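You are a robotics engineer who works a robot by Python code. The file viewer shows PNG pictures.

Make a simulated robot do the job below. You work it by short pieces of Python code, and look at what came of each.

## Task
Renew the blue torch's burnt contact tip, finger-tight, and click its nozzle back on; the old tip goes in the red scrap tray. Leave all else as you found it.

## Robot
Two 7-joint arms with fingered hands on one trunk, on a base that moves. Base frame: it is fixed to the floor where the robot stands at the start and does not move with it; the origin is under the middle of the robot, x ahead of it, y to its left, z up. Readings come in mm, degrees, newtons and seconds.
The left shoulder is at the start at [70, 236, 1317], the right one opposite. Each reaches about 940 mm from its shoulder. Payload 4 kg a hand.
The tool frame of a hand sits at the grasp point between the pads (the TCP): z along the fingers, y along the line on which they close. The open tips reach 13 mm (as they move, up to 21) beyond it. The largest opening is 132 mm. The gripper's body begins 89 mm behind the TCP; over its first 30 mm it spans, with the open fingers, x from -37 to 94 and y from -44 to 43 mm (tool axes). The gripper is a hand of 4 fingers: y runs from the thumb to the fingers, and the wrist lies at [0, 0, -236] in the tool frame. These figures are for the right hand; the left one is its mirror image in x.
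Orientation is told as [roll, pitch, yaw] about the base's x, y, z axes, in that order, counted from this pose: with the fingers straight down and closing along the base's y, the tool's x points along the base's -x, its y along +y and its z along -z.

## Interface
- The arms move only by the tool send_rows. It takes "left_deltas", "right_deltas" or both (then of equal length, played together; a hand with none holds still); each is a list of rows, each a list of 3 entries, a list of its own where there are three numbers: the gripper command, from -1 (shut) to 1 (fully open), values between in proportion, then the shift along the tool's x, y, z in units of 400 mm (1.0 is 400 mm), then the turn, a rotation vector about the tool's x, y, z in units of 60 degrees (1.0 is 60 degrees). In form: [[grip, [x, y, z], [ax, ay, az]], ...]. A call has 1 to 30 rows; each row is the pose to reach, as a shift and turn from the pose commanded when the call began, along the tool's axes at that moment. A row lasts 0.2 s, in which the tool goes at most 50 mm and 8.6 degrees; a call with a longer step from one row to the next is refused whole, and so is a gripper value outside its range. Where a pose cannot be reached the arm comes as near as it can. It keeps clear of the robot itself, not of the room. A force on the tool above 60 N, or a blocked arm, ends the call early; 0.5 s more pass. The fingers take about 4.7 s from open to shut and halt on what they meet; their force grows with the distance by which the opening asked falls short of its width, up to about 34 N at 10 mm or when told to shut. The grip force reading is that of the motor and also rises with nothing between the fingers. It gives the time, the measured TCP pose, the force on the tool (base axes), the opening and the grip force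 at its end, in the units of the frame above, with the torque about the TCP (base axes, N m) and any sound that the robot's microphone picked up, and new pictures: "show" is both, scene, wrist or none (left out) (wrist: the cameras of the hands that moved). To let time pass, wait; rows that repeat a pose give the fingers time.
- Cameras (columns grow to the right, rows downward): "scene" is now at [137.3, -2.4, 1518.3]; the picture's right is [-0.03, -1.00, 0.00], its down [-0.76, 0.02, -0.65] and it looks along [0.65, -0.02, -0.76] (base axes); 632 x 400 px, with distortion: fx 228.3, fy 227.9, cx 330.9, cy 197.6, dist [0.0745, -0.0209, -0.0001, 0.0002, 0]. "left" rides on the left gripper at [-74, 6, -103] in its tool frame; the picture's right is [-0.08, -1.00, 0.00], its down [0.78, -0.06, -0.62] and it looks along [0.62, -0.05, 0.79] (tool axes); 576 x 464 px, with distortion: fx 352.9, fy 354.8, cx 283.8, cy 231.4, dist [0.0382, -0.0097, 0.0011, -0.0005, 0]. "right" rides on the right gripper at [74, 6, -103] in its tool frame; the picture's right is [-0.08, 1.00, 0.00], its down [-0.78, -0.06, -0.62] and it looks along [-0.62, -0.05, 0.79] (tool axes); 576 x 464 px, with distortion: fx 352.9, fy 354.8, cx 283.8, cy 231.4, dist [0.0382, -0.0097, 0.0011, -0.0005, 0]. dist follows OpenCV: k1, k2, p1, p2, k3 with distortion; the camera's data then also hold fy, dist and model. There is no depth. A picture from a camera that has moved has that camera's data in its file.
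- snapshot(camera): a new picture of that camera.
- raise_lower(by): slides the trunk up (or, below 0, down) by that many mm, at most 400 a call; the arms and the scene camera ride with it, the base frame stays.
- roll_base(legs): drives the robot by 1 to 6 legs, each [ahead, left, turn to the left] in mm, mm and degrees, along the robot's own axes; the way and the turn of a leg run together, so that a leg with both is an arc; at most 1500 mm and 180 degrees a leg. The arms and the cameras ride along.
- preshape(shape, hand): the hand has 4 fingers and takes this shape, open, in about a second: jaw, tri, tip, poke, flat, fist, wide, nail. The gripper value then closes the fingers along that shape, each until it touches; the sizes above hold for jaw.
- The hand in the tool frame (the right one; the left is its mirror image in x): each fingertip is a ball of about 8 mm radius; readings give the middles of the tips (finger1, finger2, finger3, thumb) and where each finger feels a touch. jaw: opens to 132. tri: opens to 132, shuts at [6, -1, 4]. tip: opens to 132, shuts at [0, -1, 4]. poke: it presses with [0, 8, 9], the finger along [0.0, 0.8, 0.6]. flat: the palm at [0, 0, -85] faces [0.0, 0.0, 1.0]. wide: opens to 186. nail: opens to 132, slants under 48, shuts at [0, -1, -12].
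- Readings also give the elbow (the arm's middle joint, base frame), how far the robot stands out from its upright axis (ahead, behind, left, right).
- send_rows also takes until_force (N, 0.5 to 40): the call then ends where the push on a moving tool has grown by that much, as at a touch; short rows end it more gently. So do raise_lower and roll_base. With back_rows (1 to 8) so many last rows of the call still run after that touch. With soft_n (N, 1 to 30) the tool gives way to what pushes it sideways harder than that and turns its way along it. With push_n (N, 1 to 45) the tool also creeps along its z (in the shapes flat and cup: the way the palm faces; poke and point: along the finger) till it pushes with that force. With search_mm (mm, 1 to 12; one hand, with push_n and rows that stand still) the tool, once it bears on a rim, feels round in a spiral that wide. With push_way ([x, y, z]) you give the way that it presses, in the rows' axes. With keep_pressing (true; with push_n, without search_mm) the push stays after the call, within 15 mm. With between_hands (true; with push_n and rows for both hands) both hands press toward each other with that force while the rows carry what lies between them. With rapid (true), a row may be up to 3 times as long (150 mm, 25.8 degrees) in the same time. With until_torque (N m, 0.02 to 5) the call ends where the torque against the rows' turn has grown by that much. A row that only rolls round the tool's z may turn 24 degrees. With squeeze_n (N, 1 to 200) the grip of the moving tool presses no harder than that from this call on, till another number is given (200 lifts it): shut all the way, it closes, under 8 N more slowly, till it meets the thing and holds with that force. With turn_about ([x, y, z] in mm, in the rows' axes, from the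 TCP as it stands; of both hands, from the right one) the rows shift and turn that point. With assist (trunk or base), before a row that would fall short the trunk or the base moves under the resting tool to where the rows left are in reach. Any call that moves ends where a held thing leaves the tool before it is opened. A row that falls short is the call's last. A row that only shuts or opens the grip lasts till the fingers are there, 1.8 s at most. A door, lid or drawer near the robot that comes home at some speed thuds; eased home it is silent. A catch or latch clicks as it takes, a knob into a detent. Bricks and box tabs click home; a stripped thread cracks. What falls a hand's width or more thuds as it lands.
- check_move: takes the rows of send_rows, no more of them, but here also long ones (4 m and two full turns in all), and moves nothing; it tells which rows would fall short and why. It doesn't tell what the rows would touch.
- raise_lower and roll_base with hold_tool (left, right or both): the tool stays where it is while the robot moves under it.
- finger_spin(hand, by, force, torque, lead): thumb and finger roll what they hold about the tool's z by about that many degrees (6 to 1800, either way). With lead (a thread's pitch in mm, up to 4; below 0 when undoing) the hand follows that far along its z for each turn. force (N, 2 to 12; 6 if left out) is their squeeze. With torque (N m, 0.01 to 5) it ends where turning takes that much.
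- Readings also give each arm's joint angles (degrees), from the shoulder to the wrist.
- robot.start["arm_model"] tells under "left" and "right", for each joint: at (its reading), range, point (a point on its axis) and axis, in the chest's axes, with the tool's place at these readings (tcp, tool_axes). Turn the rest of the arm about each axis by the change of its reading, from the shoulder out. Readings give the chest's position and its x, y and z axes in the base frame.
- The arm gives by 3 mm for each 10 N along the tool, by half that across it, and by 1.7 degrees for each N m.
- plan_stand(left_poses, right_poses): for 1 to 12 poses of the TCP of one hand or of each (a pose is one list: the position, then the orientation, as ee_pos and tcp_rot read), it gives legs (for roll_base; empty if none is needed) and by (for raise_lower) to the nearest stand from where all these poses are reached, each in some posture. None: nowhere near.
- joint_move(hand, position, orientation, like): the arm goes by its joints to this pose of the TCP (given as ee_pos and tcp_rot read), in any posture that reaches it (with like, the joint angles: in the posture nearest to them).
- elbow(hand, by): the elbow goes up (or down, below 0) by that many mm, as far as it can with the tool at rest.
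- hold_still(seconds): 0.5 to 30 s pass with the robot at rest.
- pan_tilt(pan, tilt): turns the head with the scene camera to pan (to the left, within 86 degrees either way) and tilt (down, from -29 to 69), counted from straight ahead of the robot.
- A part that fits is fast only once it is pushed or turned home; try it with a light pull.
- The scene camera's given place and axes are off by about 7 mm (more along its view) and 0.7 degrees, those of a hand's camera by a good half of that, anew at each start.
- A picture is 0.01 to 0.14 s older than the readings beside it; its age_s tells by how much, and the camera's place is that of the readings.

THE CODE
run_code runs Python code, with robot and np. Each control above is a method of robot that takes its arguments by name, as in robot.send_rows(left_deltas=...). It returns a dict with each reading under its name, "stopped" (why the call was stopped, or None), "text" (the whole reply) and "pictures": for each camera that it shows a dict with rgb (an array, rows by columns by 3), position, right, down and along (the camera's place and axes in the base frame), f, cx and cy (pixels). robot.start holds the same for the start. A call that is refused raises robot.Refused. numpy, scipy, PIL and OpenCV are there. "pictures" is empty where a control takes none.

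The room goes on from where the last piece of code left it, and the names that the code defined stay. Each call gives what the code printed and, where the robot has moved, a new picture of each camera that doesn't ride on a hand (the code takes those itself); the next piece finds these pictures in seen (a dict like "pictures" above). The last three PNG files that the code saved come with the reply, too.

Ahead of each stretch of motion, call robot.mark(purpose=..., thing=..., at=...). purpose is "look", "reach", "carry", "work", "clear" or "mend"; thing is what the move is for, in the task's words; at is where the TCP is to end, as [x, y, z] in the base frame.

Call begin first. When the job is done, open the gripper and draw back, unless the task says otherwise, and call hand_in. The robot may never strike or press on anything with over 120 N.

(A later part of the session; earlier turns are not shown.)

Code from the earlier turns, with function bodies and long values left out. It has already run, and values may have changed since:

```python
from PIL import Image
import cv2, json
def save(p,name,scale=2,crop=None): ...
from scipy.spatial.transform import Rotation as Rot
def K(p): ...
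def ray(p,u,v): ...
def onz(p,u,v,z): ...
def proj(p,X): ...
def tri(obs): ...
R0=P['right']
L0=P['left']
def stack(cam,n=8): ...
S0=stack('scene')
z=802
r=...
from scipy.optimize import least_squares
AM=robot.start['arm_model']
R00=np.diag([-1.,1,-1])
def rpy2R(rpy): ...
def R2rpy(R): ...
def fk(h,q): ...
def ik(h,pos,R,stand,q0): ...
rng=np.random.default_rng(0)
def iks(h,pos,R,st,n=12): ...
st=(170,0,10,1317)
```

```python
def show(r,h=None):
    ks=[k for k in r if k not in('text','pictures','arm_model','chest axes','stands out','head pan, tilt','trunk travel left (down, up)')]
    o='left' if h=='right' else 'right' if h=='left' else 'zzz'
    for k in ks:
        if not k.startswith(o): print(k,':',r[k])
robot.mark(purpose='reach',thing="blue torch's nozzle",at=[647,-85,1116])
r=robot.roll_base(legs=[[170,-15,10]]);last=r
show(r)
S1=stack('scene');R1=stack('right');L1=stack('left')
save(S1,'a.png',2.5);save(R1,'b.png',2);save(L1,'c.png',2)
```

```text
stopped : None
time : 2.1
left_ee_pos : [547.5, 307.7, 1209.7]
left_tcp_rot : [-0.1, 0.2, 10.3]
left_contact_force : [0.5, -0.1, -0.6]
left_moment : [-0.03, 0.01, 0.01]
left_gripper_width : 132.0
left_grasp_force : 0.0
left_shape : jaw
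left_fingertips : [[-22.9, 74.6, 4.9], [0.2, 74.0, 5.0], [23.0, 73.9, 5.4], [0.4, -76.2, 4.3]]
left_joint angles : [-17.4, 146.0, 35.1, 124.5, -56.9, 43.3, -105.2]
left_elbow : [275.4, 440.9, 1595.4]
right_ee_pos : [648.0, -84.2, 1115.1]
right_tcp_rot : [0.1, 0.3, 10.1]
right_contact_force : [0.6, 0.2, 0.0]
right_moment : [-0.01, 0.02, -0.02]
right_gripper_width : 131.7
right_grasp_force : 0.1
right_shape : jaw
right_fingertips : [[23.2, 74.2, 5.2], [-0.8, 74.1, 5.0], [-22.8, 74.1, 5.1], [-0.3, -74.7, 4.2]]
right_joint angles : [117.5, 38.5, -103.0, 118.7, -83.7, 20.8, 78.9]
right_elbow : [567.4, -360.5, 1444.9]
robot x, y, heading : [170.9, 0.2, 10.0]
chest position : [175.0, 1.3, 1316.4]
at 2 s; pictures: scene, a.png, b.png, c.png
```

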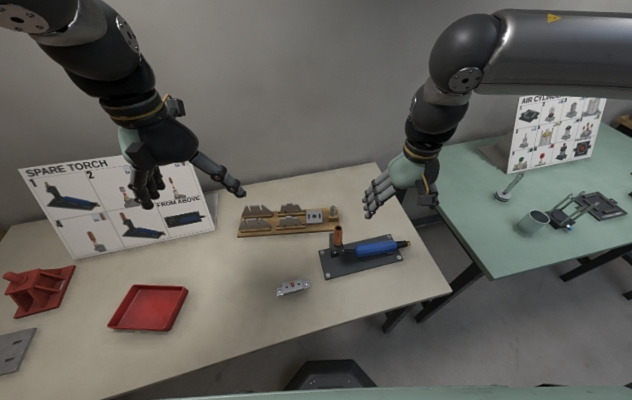

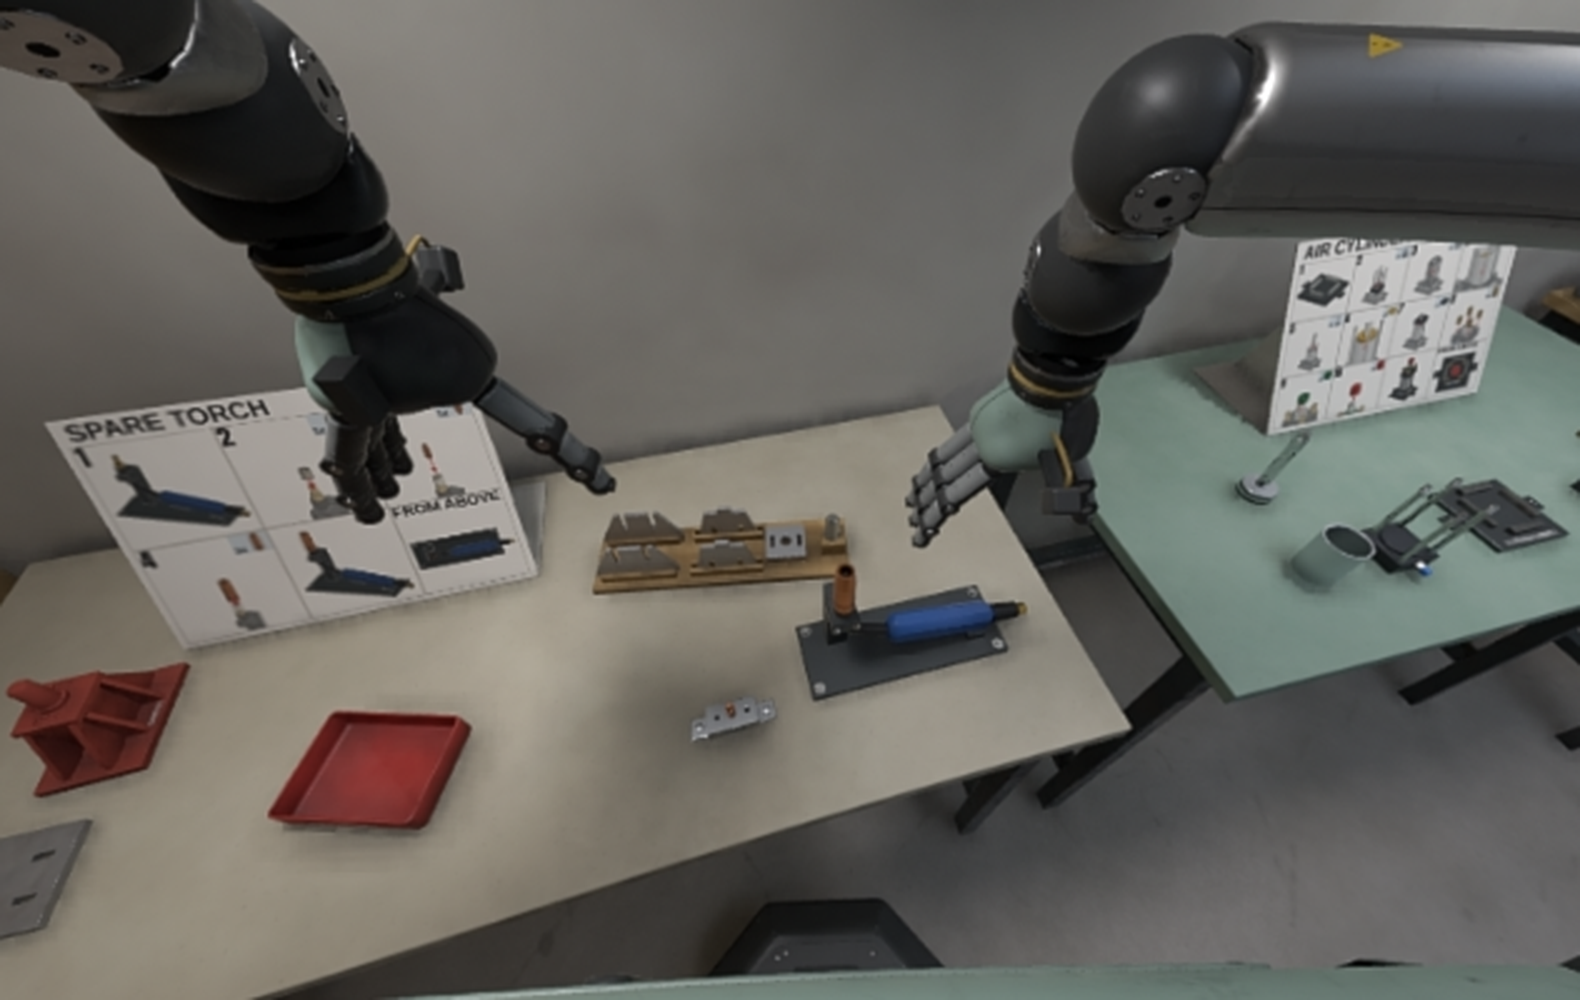

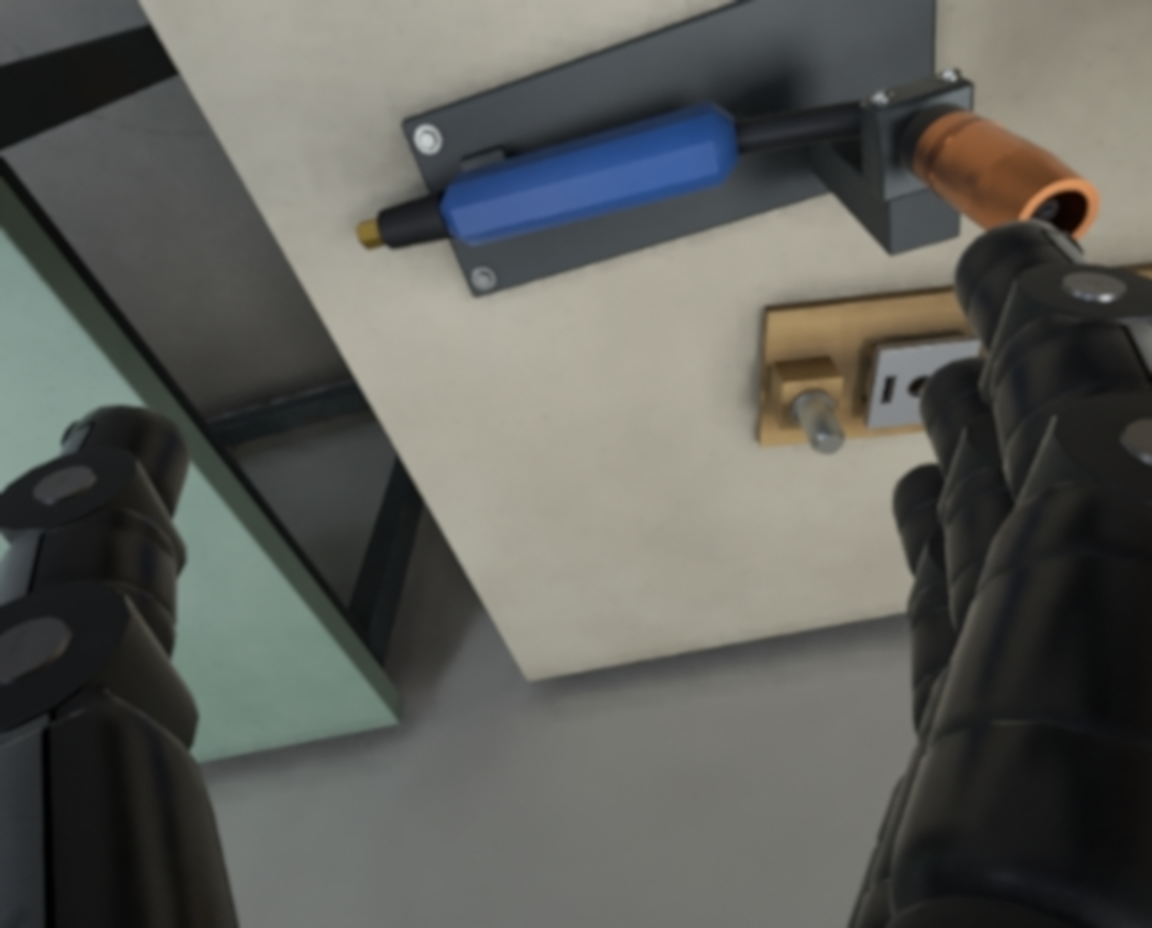

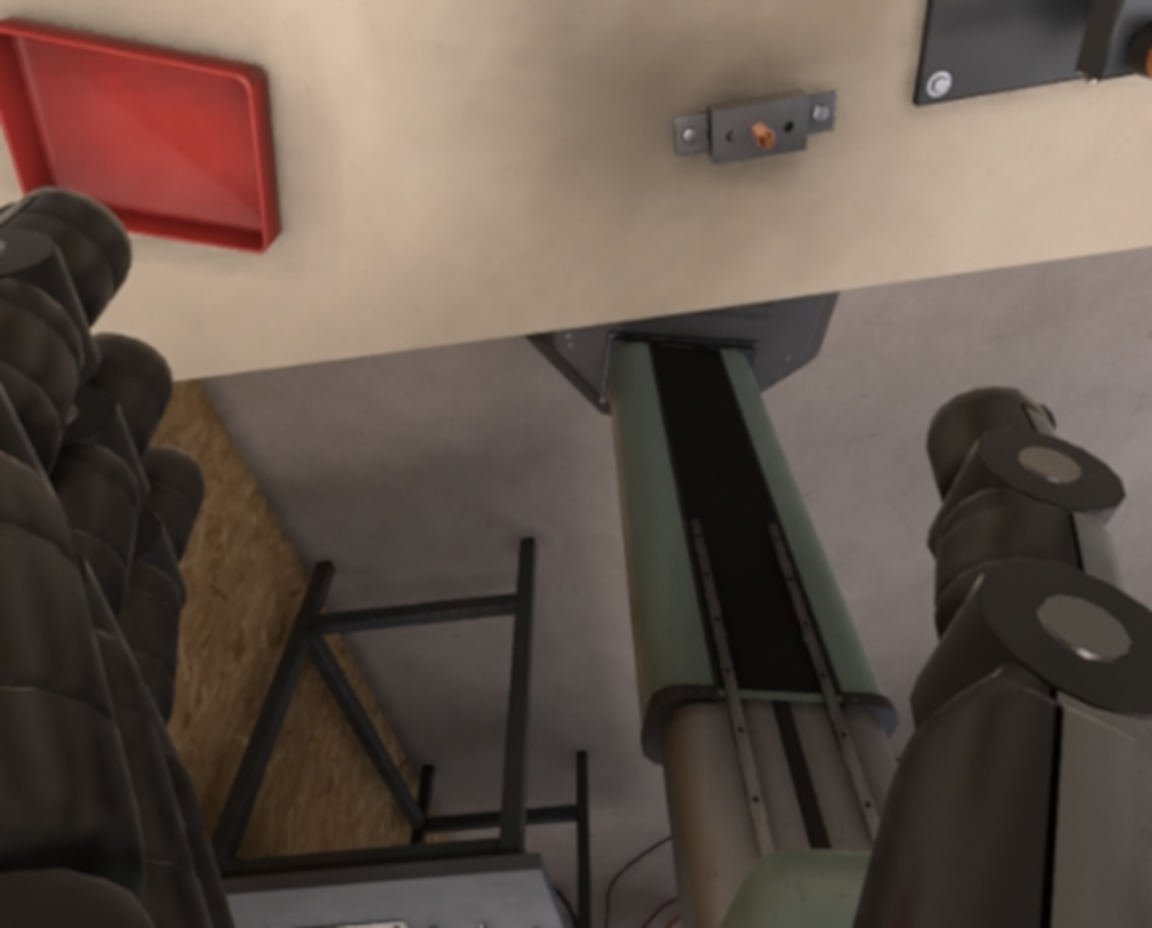

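```python
def px(u,v,s,c=(0,0)): return (c[0]+u/s-.5,c[1]+v/s-.5)
print('nozzle top',tri([(S0,*px(793,183,8,(210,160))),(S1,*px(846,571,2.5)),(R1,*px(1060,212,2))]))
print('plate screw RF',tri([(S1,*px(998,644,2.5)),(R1,*px(426,138,2)),(R0,*px(604,438,2))]))
print('plate screw RF R only',tri([(R1,*px(426,138,2)),(R0,*px(604,438,2))]))
print('plate screw LF',tri([(S1,*px(820,688,2.5)),(L1,*px(938,84,2)),(S0,*px(774,574,8,(210,160)))]))
print('holder screw',tri([(S1,*px(768,710,2.5)),(L1,*px(821,112,2)),(R0,*px(1100,220,2))]))
print('tray corner',tri([(L0,*px(160,96,2)),(L1,*px(265,248,2))]))
save(S1,'a.png',9,(265,210,425,310));save(R1,'b.png',8,(410,10,576,140));save(S1,'c.png',7,(10,150,225,270))
```

```text
nozzle top (array([ 628.66,   50.84, 1017.13]), [np.float64(1.6810847354538572), np.float64(0.25698140657320623), np.float64(1.927020422717359)])
plate screw RF (array([ 684.82, -157.46,  798.53]), [np.float64(4.57088227205035), np.float64(2.697040949610892), np.float64(2.973668154074982)])
plate screw RF R only (array([ 681.64, -159.13,  805.61]), [np.float64(0.7235821118607597), np.float64(0.7235821118605532)])
plate screw LF (array([587.82,  73.69, 801.84]), [np.float64(0.5858398570503199), np.float64(0.6513904075007445), np.float64(0.632285172081045)])
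holder screw (array([553.44, 136.34, 798.04]), [np.float64(2.3212412909828672), np.float64(1.1333309295856913), np.float64(1.7795984738592987)])
tray corner (array([384.16, 482.07, 833.2 ]), [np.float64(0.6115392926035977), np.float64(0.6115392926036193)])
at 2 s; pictures: a.png, b.png, c.png
```

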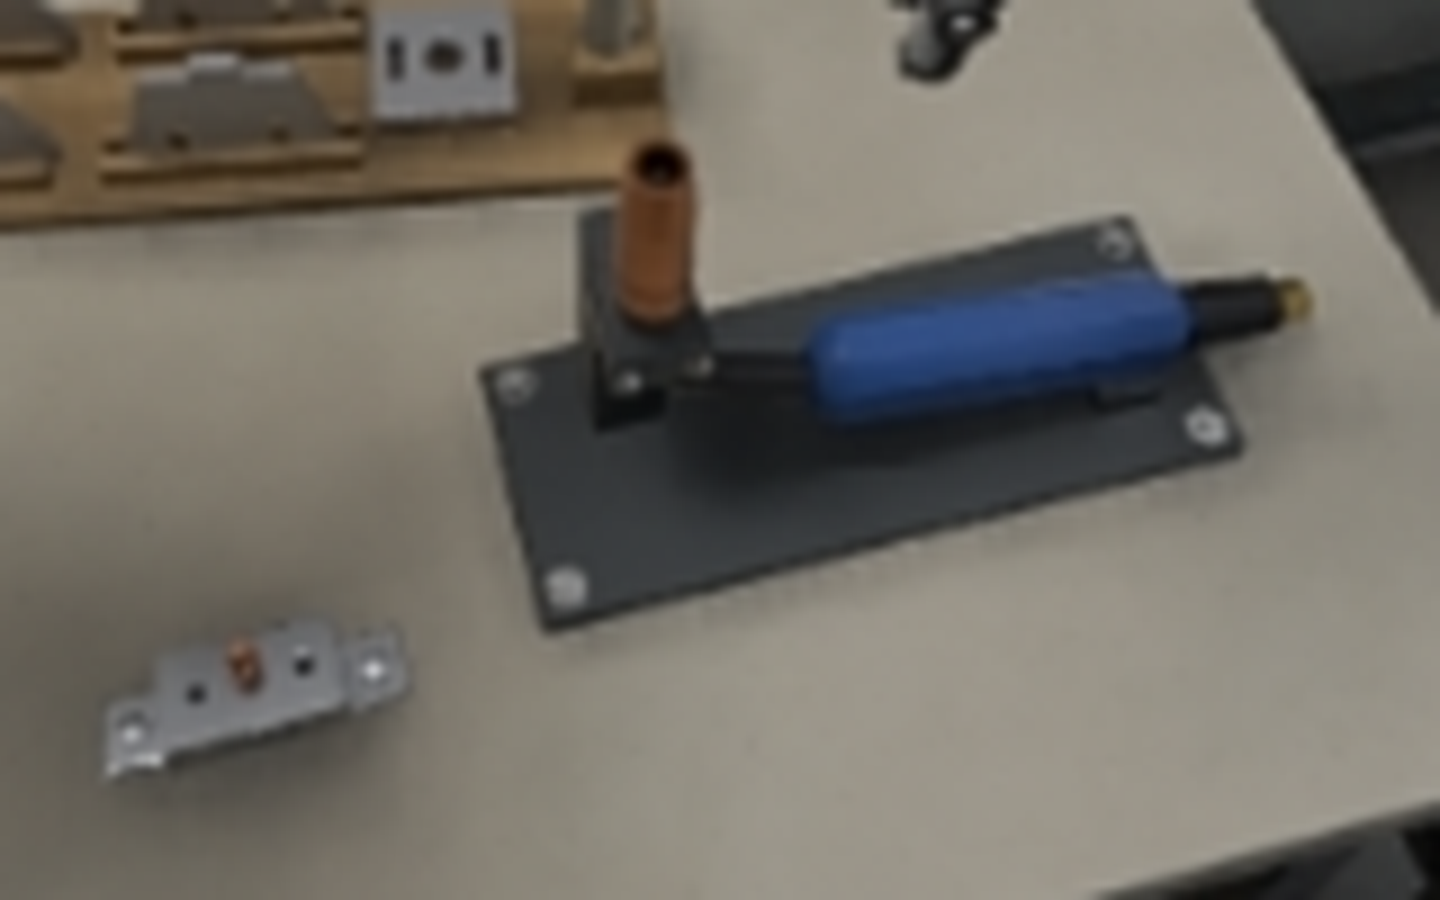

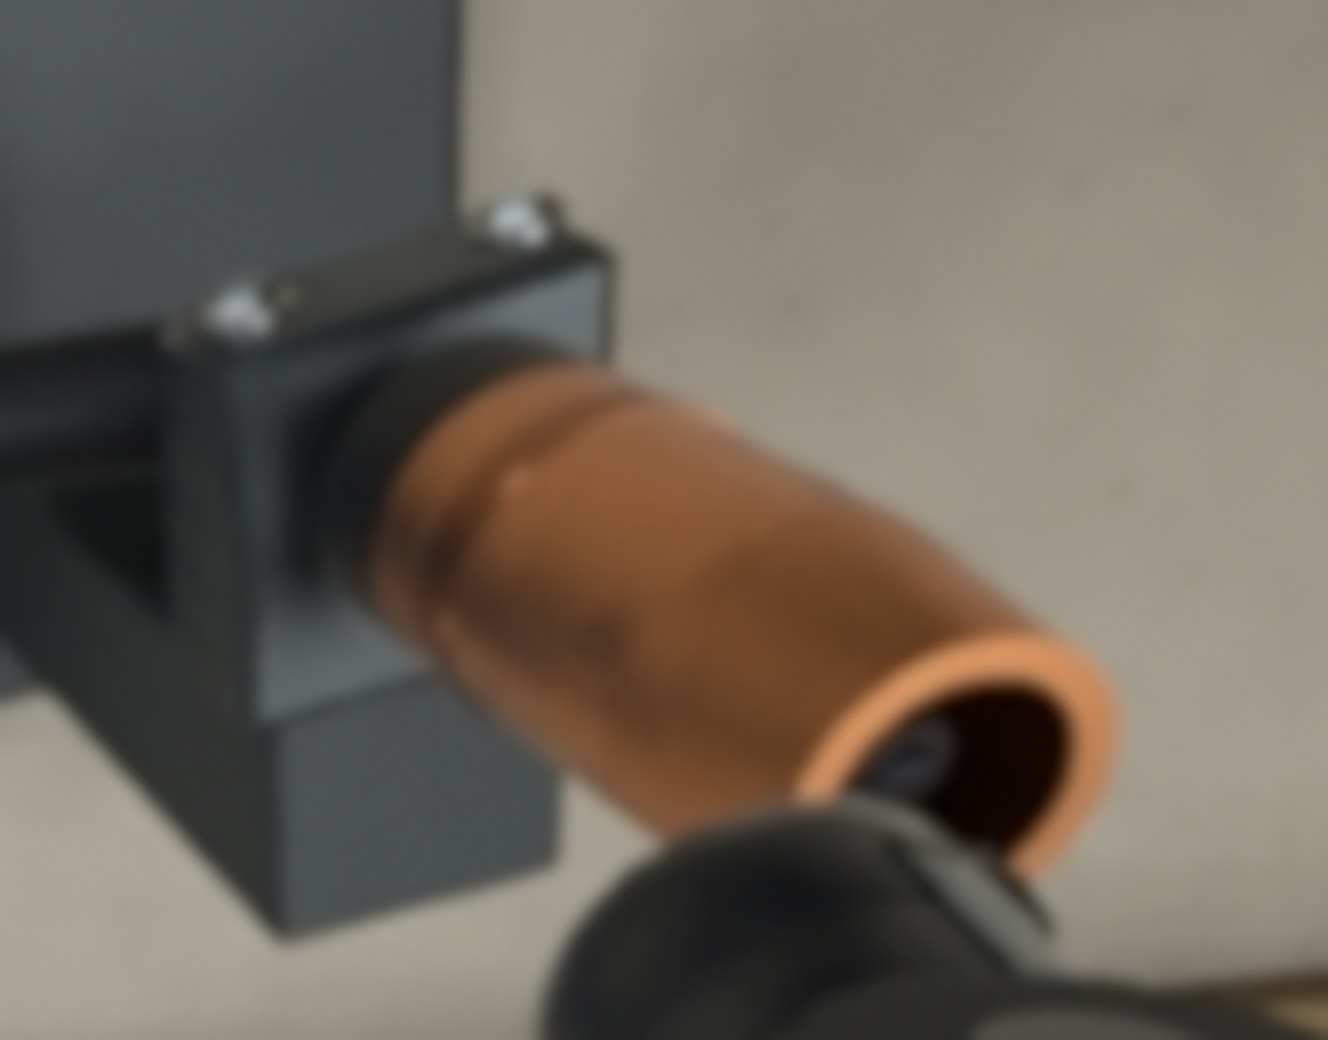

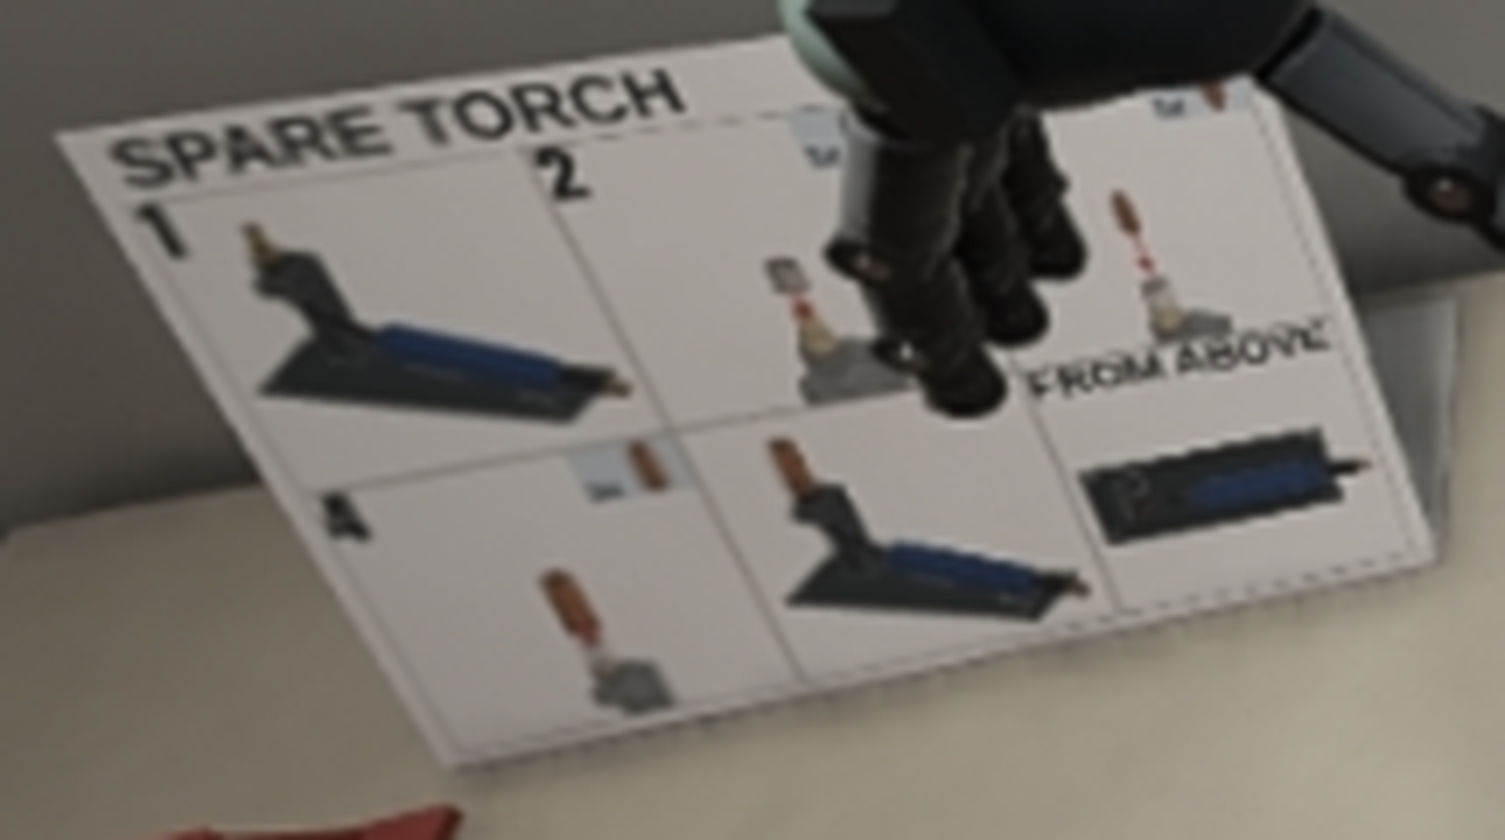

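```python
cmd={'right':(np.array([648.,-84.4,1115.3]),rpy2R([0,0.1,10.05])),'left':(np.array([547.5,307.7,1209.7]),rpy2R([0,0.1,10.15]))}
grip={'left':1.,'right':1.}
def g_of(w): return float(np.clip(w/66-1,-1,1))
def mkrows(h,pos,R=None,g=None,via=None,speed=35,n=None,hold=0,rs=6.5):
    p0,Rr=cmd[h]; pos=np.array(pos,float); R=Rr if R is None else R
    g0=grip[h]; g=g0 if g is None else g
    ctrl=[p0]+[np.array(v,float) for v in (via or [])]+[pos]
    def bez(t):
        c=ctrl
        while len(c)>1: c=[a*(1-t)+b*t for a,b in zip(c[:-1],c[1:])]
        return c[0]
    T=np.linspace(0,1,200);pts=np.array([bez(t) for t in T]);L=np.r_[0,np.cumsum(np.linalg.norm(np.diff(pts,axis=0),axis=1))]
    rv=np.degrees(Rot.from_matrix(Rr.T@R).as_rotvec())
    if n is None: n=int(max(1,np.ceil(1.25*L[-1]/speed),np.ceil(1.25*np.linalg.norm(rv)/rs)))
    rows=[]
    for i in range(1,n+1):
        s=i/n; s=0.5*s+0.5*(3*s*s-2*s**3)
        p=bez(np.interp(s*L[-1],L,T)) if L[-1]>1e-6 else pos
        rows.append([g,(Rr.T@(p-p0)/400).tolist(),(rv*s/60).tolist()])
    rows+= [rows[-1]]*hold
    return rows,(pos,R),g
def brief(r,h):
    print('t',r['time'],'stopped',r['stopped'])
    for k in ['ee_pos','tcp_rot','contact_force','moment','gripper_width','grasp_force','fingertips','joint angles']: print('  ',k,r[h+'_'+k])
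    for k in r:
        if k not in robot.start: print('  *',k,r[k])
def meas(r,h): return np.array(r[h+'_ee_pos'],float),rpy2R(r[h+'_tcp_rot'])
def move(h,pos,R=None,g=None,via=None,speed=35,n=None,hold=0,rs=6.5,**kw):
    global last
    rows,c,g=mkrows(h,pos,R,g,via,speed,n,hold,rs)
    r=robot.send_rows(**{h+'_deltas':rows},**kw);last=r
    grip[h]=g
    cmd[h]=c if not r['stopped'] else (meas(r,h)[0],c[1])
    brief(r,h);return r
robot.mark(purpose='reach',thing="blue torch's nozzle",at=[632,50,1060])
r=robot.preshape(shape='tri',hand='right');brief(r,'right')
rows,_,_=mkrows('right',[632,50,1060],rpy2R([0,0,45]),g_of(64),via=[[636,30,1115]])
print(robot.check_move(right_deltas=rows)['text'])
```

```text
t 3.0 stopped None
   ee_pos [646.2, -85.1, 1117.0]
   tcp_rot [0.1, 0.2, 10.1]
   contact_force [-0.1, 0.2, -0.2]
   moment [-0.03, -0.01, 0.04]
   gripper_width 131.8
   grasp_force 0.0
   fingertips [[23.2, 74.2, 5.2], [-0.8, 74.1, 5.0], [-22.4, 100.8, -11.3], [0.2, -76.3, 3.7]]
   joint angles [117.5, 38.5, -102.9, 118.8, -83.7, 20.8, 79.0]
every row is in reach
right fingertips at the last pose, as now bent (base frame): [[561.0, 85.0, 1057.0], [577.0, 102.0, 1057.0], [574.0, 137.0, 1073.0], [683.0, -4.0, 1058.0]]
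at 3 s; pictures: scene
```

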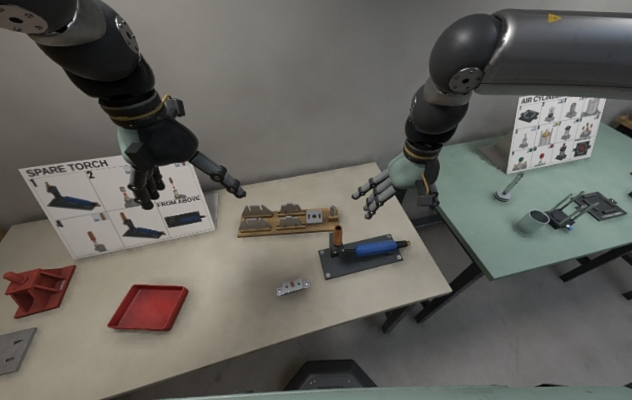

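```python
cmd['right']=(np.array([647.3,-84.6,1115.8]),rpy2R([0,0.15,10.05]))
r=move('right',[633,56,1060],rpy2R([0,0,45]),g_of(64),via=[[636,35,1115]])
R2=stack('right');S2=stack('scene');cR2=cmd['right'];mR2=meas(r,'right')
save(R2,'a.png',2);save(S2,'b.png',7,(265,150,425,310))
```

```text
t 5.5 stopped None
   ee_pos [631.8, 56.1, 1062.6]
   tcp_rot [0.0, 0.2, 44.8]
   contact_force [0.5, -0.1, -0.5]
   moment [0.0, 0.0, -0.02]
   gripper_width 63.3
   grasp_force 0.0
   fingertips [[22.5, 39.0, 5.6], [0.5, 39.3, 4.9], [-22.9, 103.4, -12.3], [0.8, -41.7, 3.2]]
   joint angles [117.8, 13.7, -113.2, 108.3, -66.3, 20.7, 58.7]
  * right joints allow a turn about the tool's z of [110.0, -240.0]
at 6 s; pictures: scene, a.png, b.png
```

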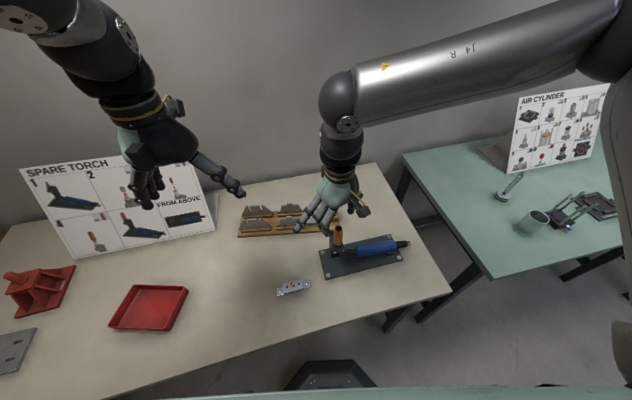

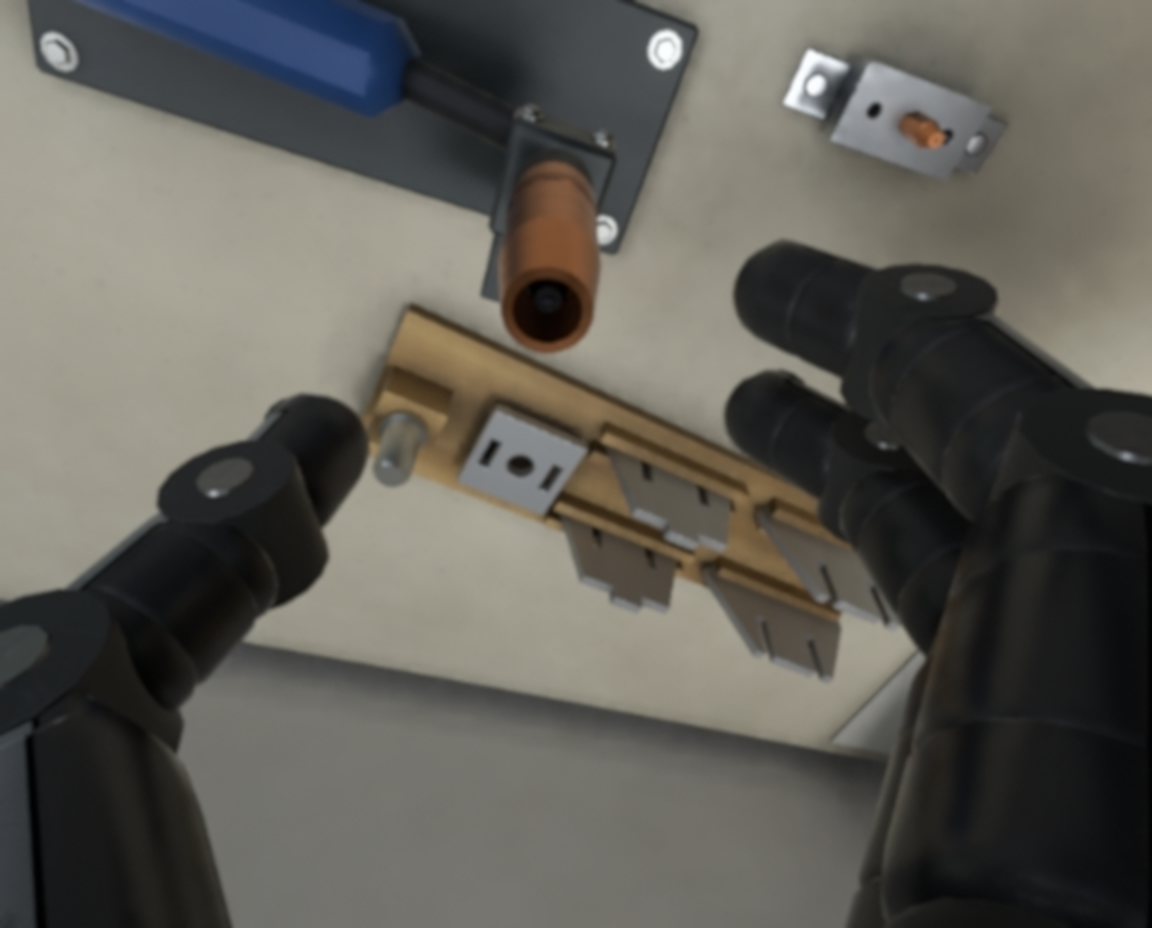

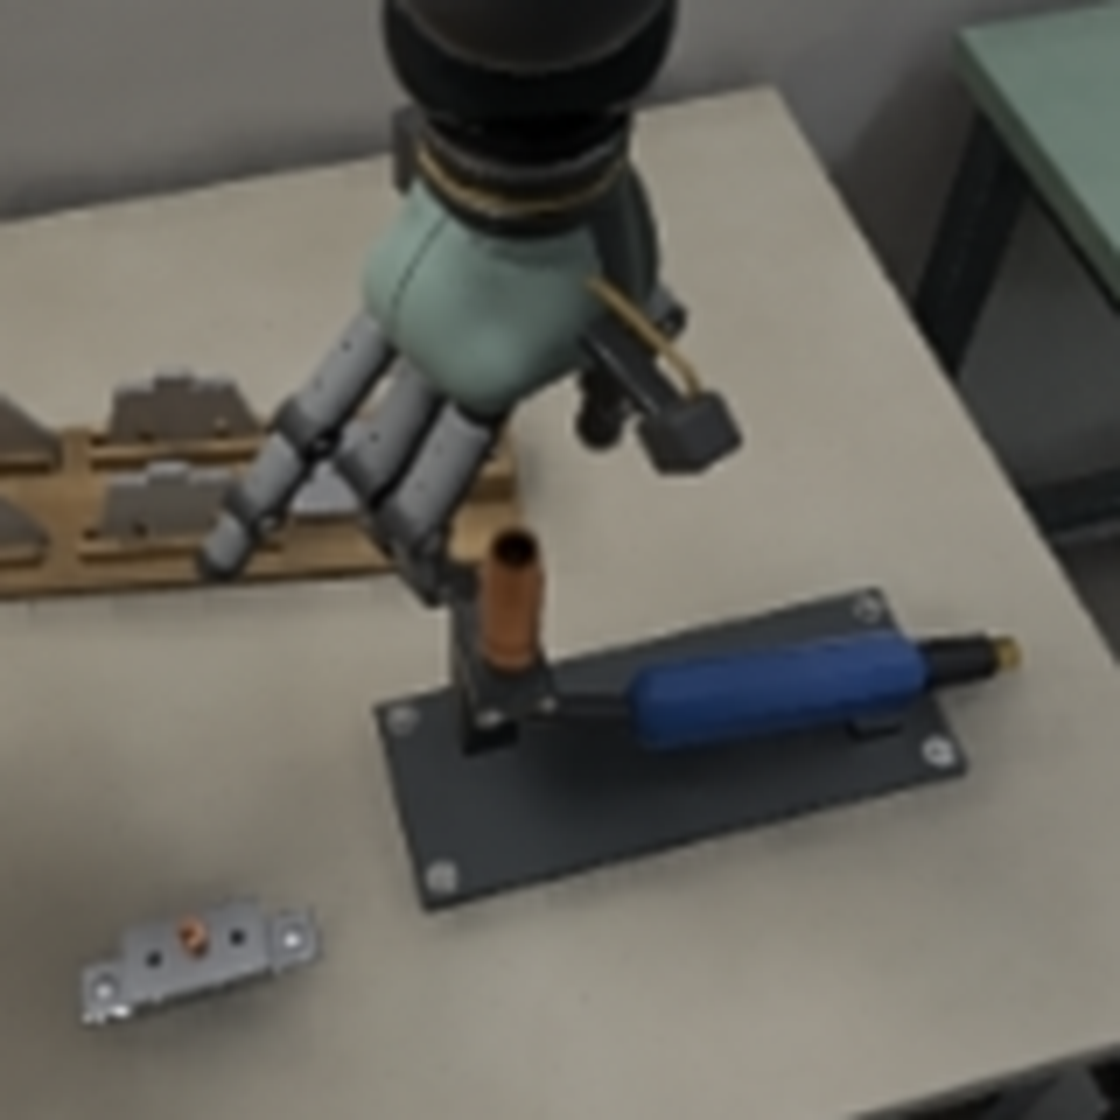

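```python
def crop(p,box,s,gamma=1.,marks=None,curves=None,grid=10):
    im=p['rgb'].astype(float)/255; im=(im**gamma*255).astype(np.uint8)
    im=np.array(Image.fromarray(im).crop(box).resize((int((box[2]-box[0])*s),int((box[3]-box[1])*s)),Image.BICUBIC))
    f=lambda q:((np.array(q)+.5-box[:2])*s)
    for c in (curves or []):
        for q in f(c): cv2.circle(im,(int(round(q[0])),int(round(q[1]))),1,(0,255,0),-1)
    for q in (marks if marks is not None else []):
        cv2.drawMarker(im,tuple(int(round(a)) for a in f(q)),(255,0,0),cv2.MARKER_CROSS,10,1)
    return im
def out(name,*ims):
    H=max(i.shape[0] for i in ims)
    Image.fromarray(np.hstack([np.pad(i,((0,H-i.shape[0]),(0,0),(0,0))) for i in ims])).save(name)
def circ(c,r,ax=(0,0,1),n=48):
    ax=np.array(ax,float);ax/=np.linalg.norm(ax);a=np.cross(ax,[0.3,1,0.1]);a/=np.linalg.norm(a);b=np.cross(ax,a)
    t=np.linspace(0,2*np.pi,n,endpoint=False)[:,None];return np.array(c)+r*(a*np.cos(t)+b*np.sin(t))
def sph(p,c,r): return proj(p,circ(c,r,np.array(c)-p['position']))
def tipcurves(p,m,tips,r=8): return [sph(p,m[0]+m[1]@np.array(t),r) for t in tips]
out('a.png',crop(R2,(100,60,480,300),4,0.6,curves=tipcurves(R2,mR2,r['right_fingertips'])))
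print(tri([(R1,*px(962,778,8,(410,10))),(R2,*px(547,309,2))]))
print(mR2[1].T@(R2['position']-mR2[0]),[mR2[1].T@R2[k] for k in('right','down','along')])
m0=meas(robot.start,'right')
out('b.png',crop(R0,(0,60,576,300),2.7,0.6,curves=tipcurves(R0,m0,robot.start['right_fingertips'])))
m0=meas(robot.start,'left')
out('c.png',crop(L0,(0,60,576,300),2.7,0.6,curves=tipcurves(L0,m0,robot.start['left_fingertips'])))
```

```text
(array([ 628.78,   47.02, 1026.35]), [np.float64(0.6128488641207182), np.float64(0.6128488641208888)])
[  73.99    5.19 -102.54] [array([-0.08,  1.  , -0.  ]), array([-0.79, -0.06, -0.62]), array([-0.61, -0.05,  0.79])]
at 6 s; pictures: a.png, b.png, c.png
```

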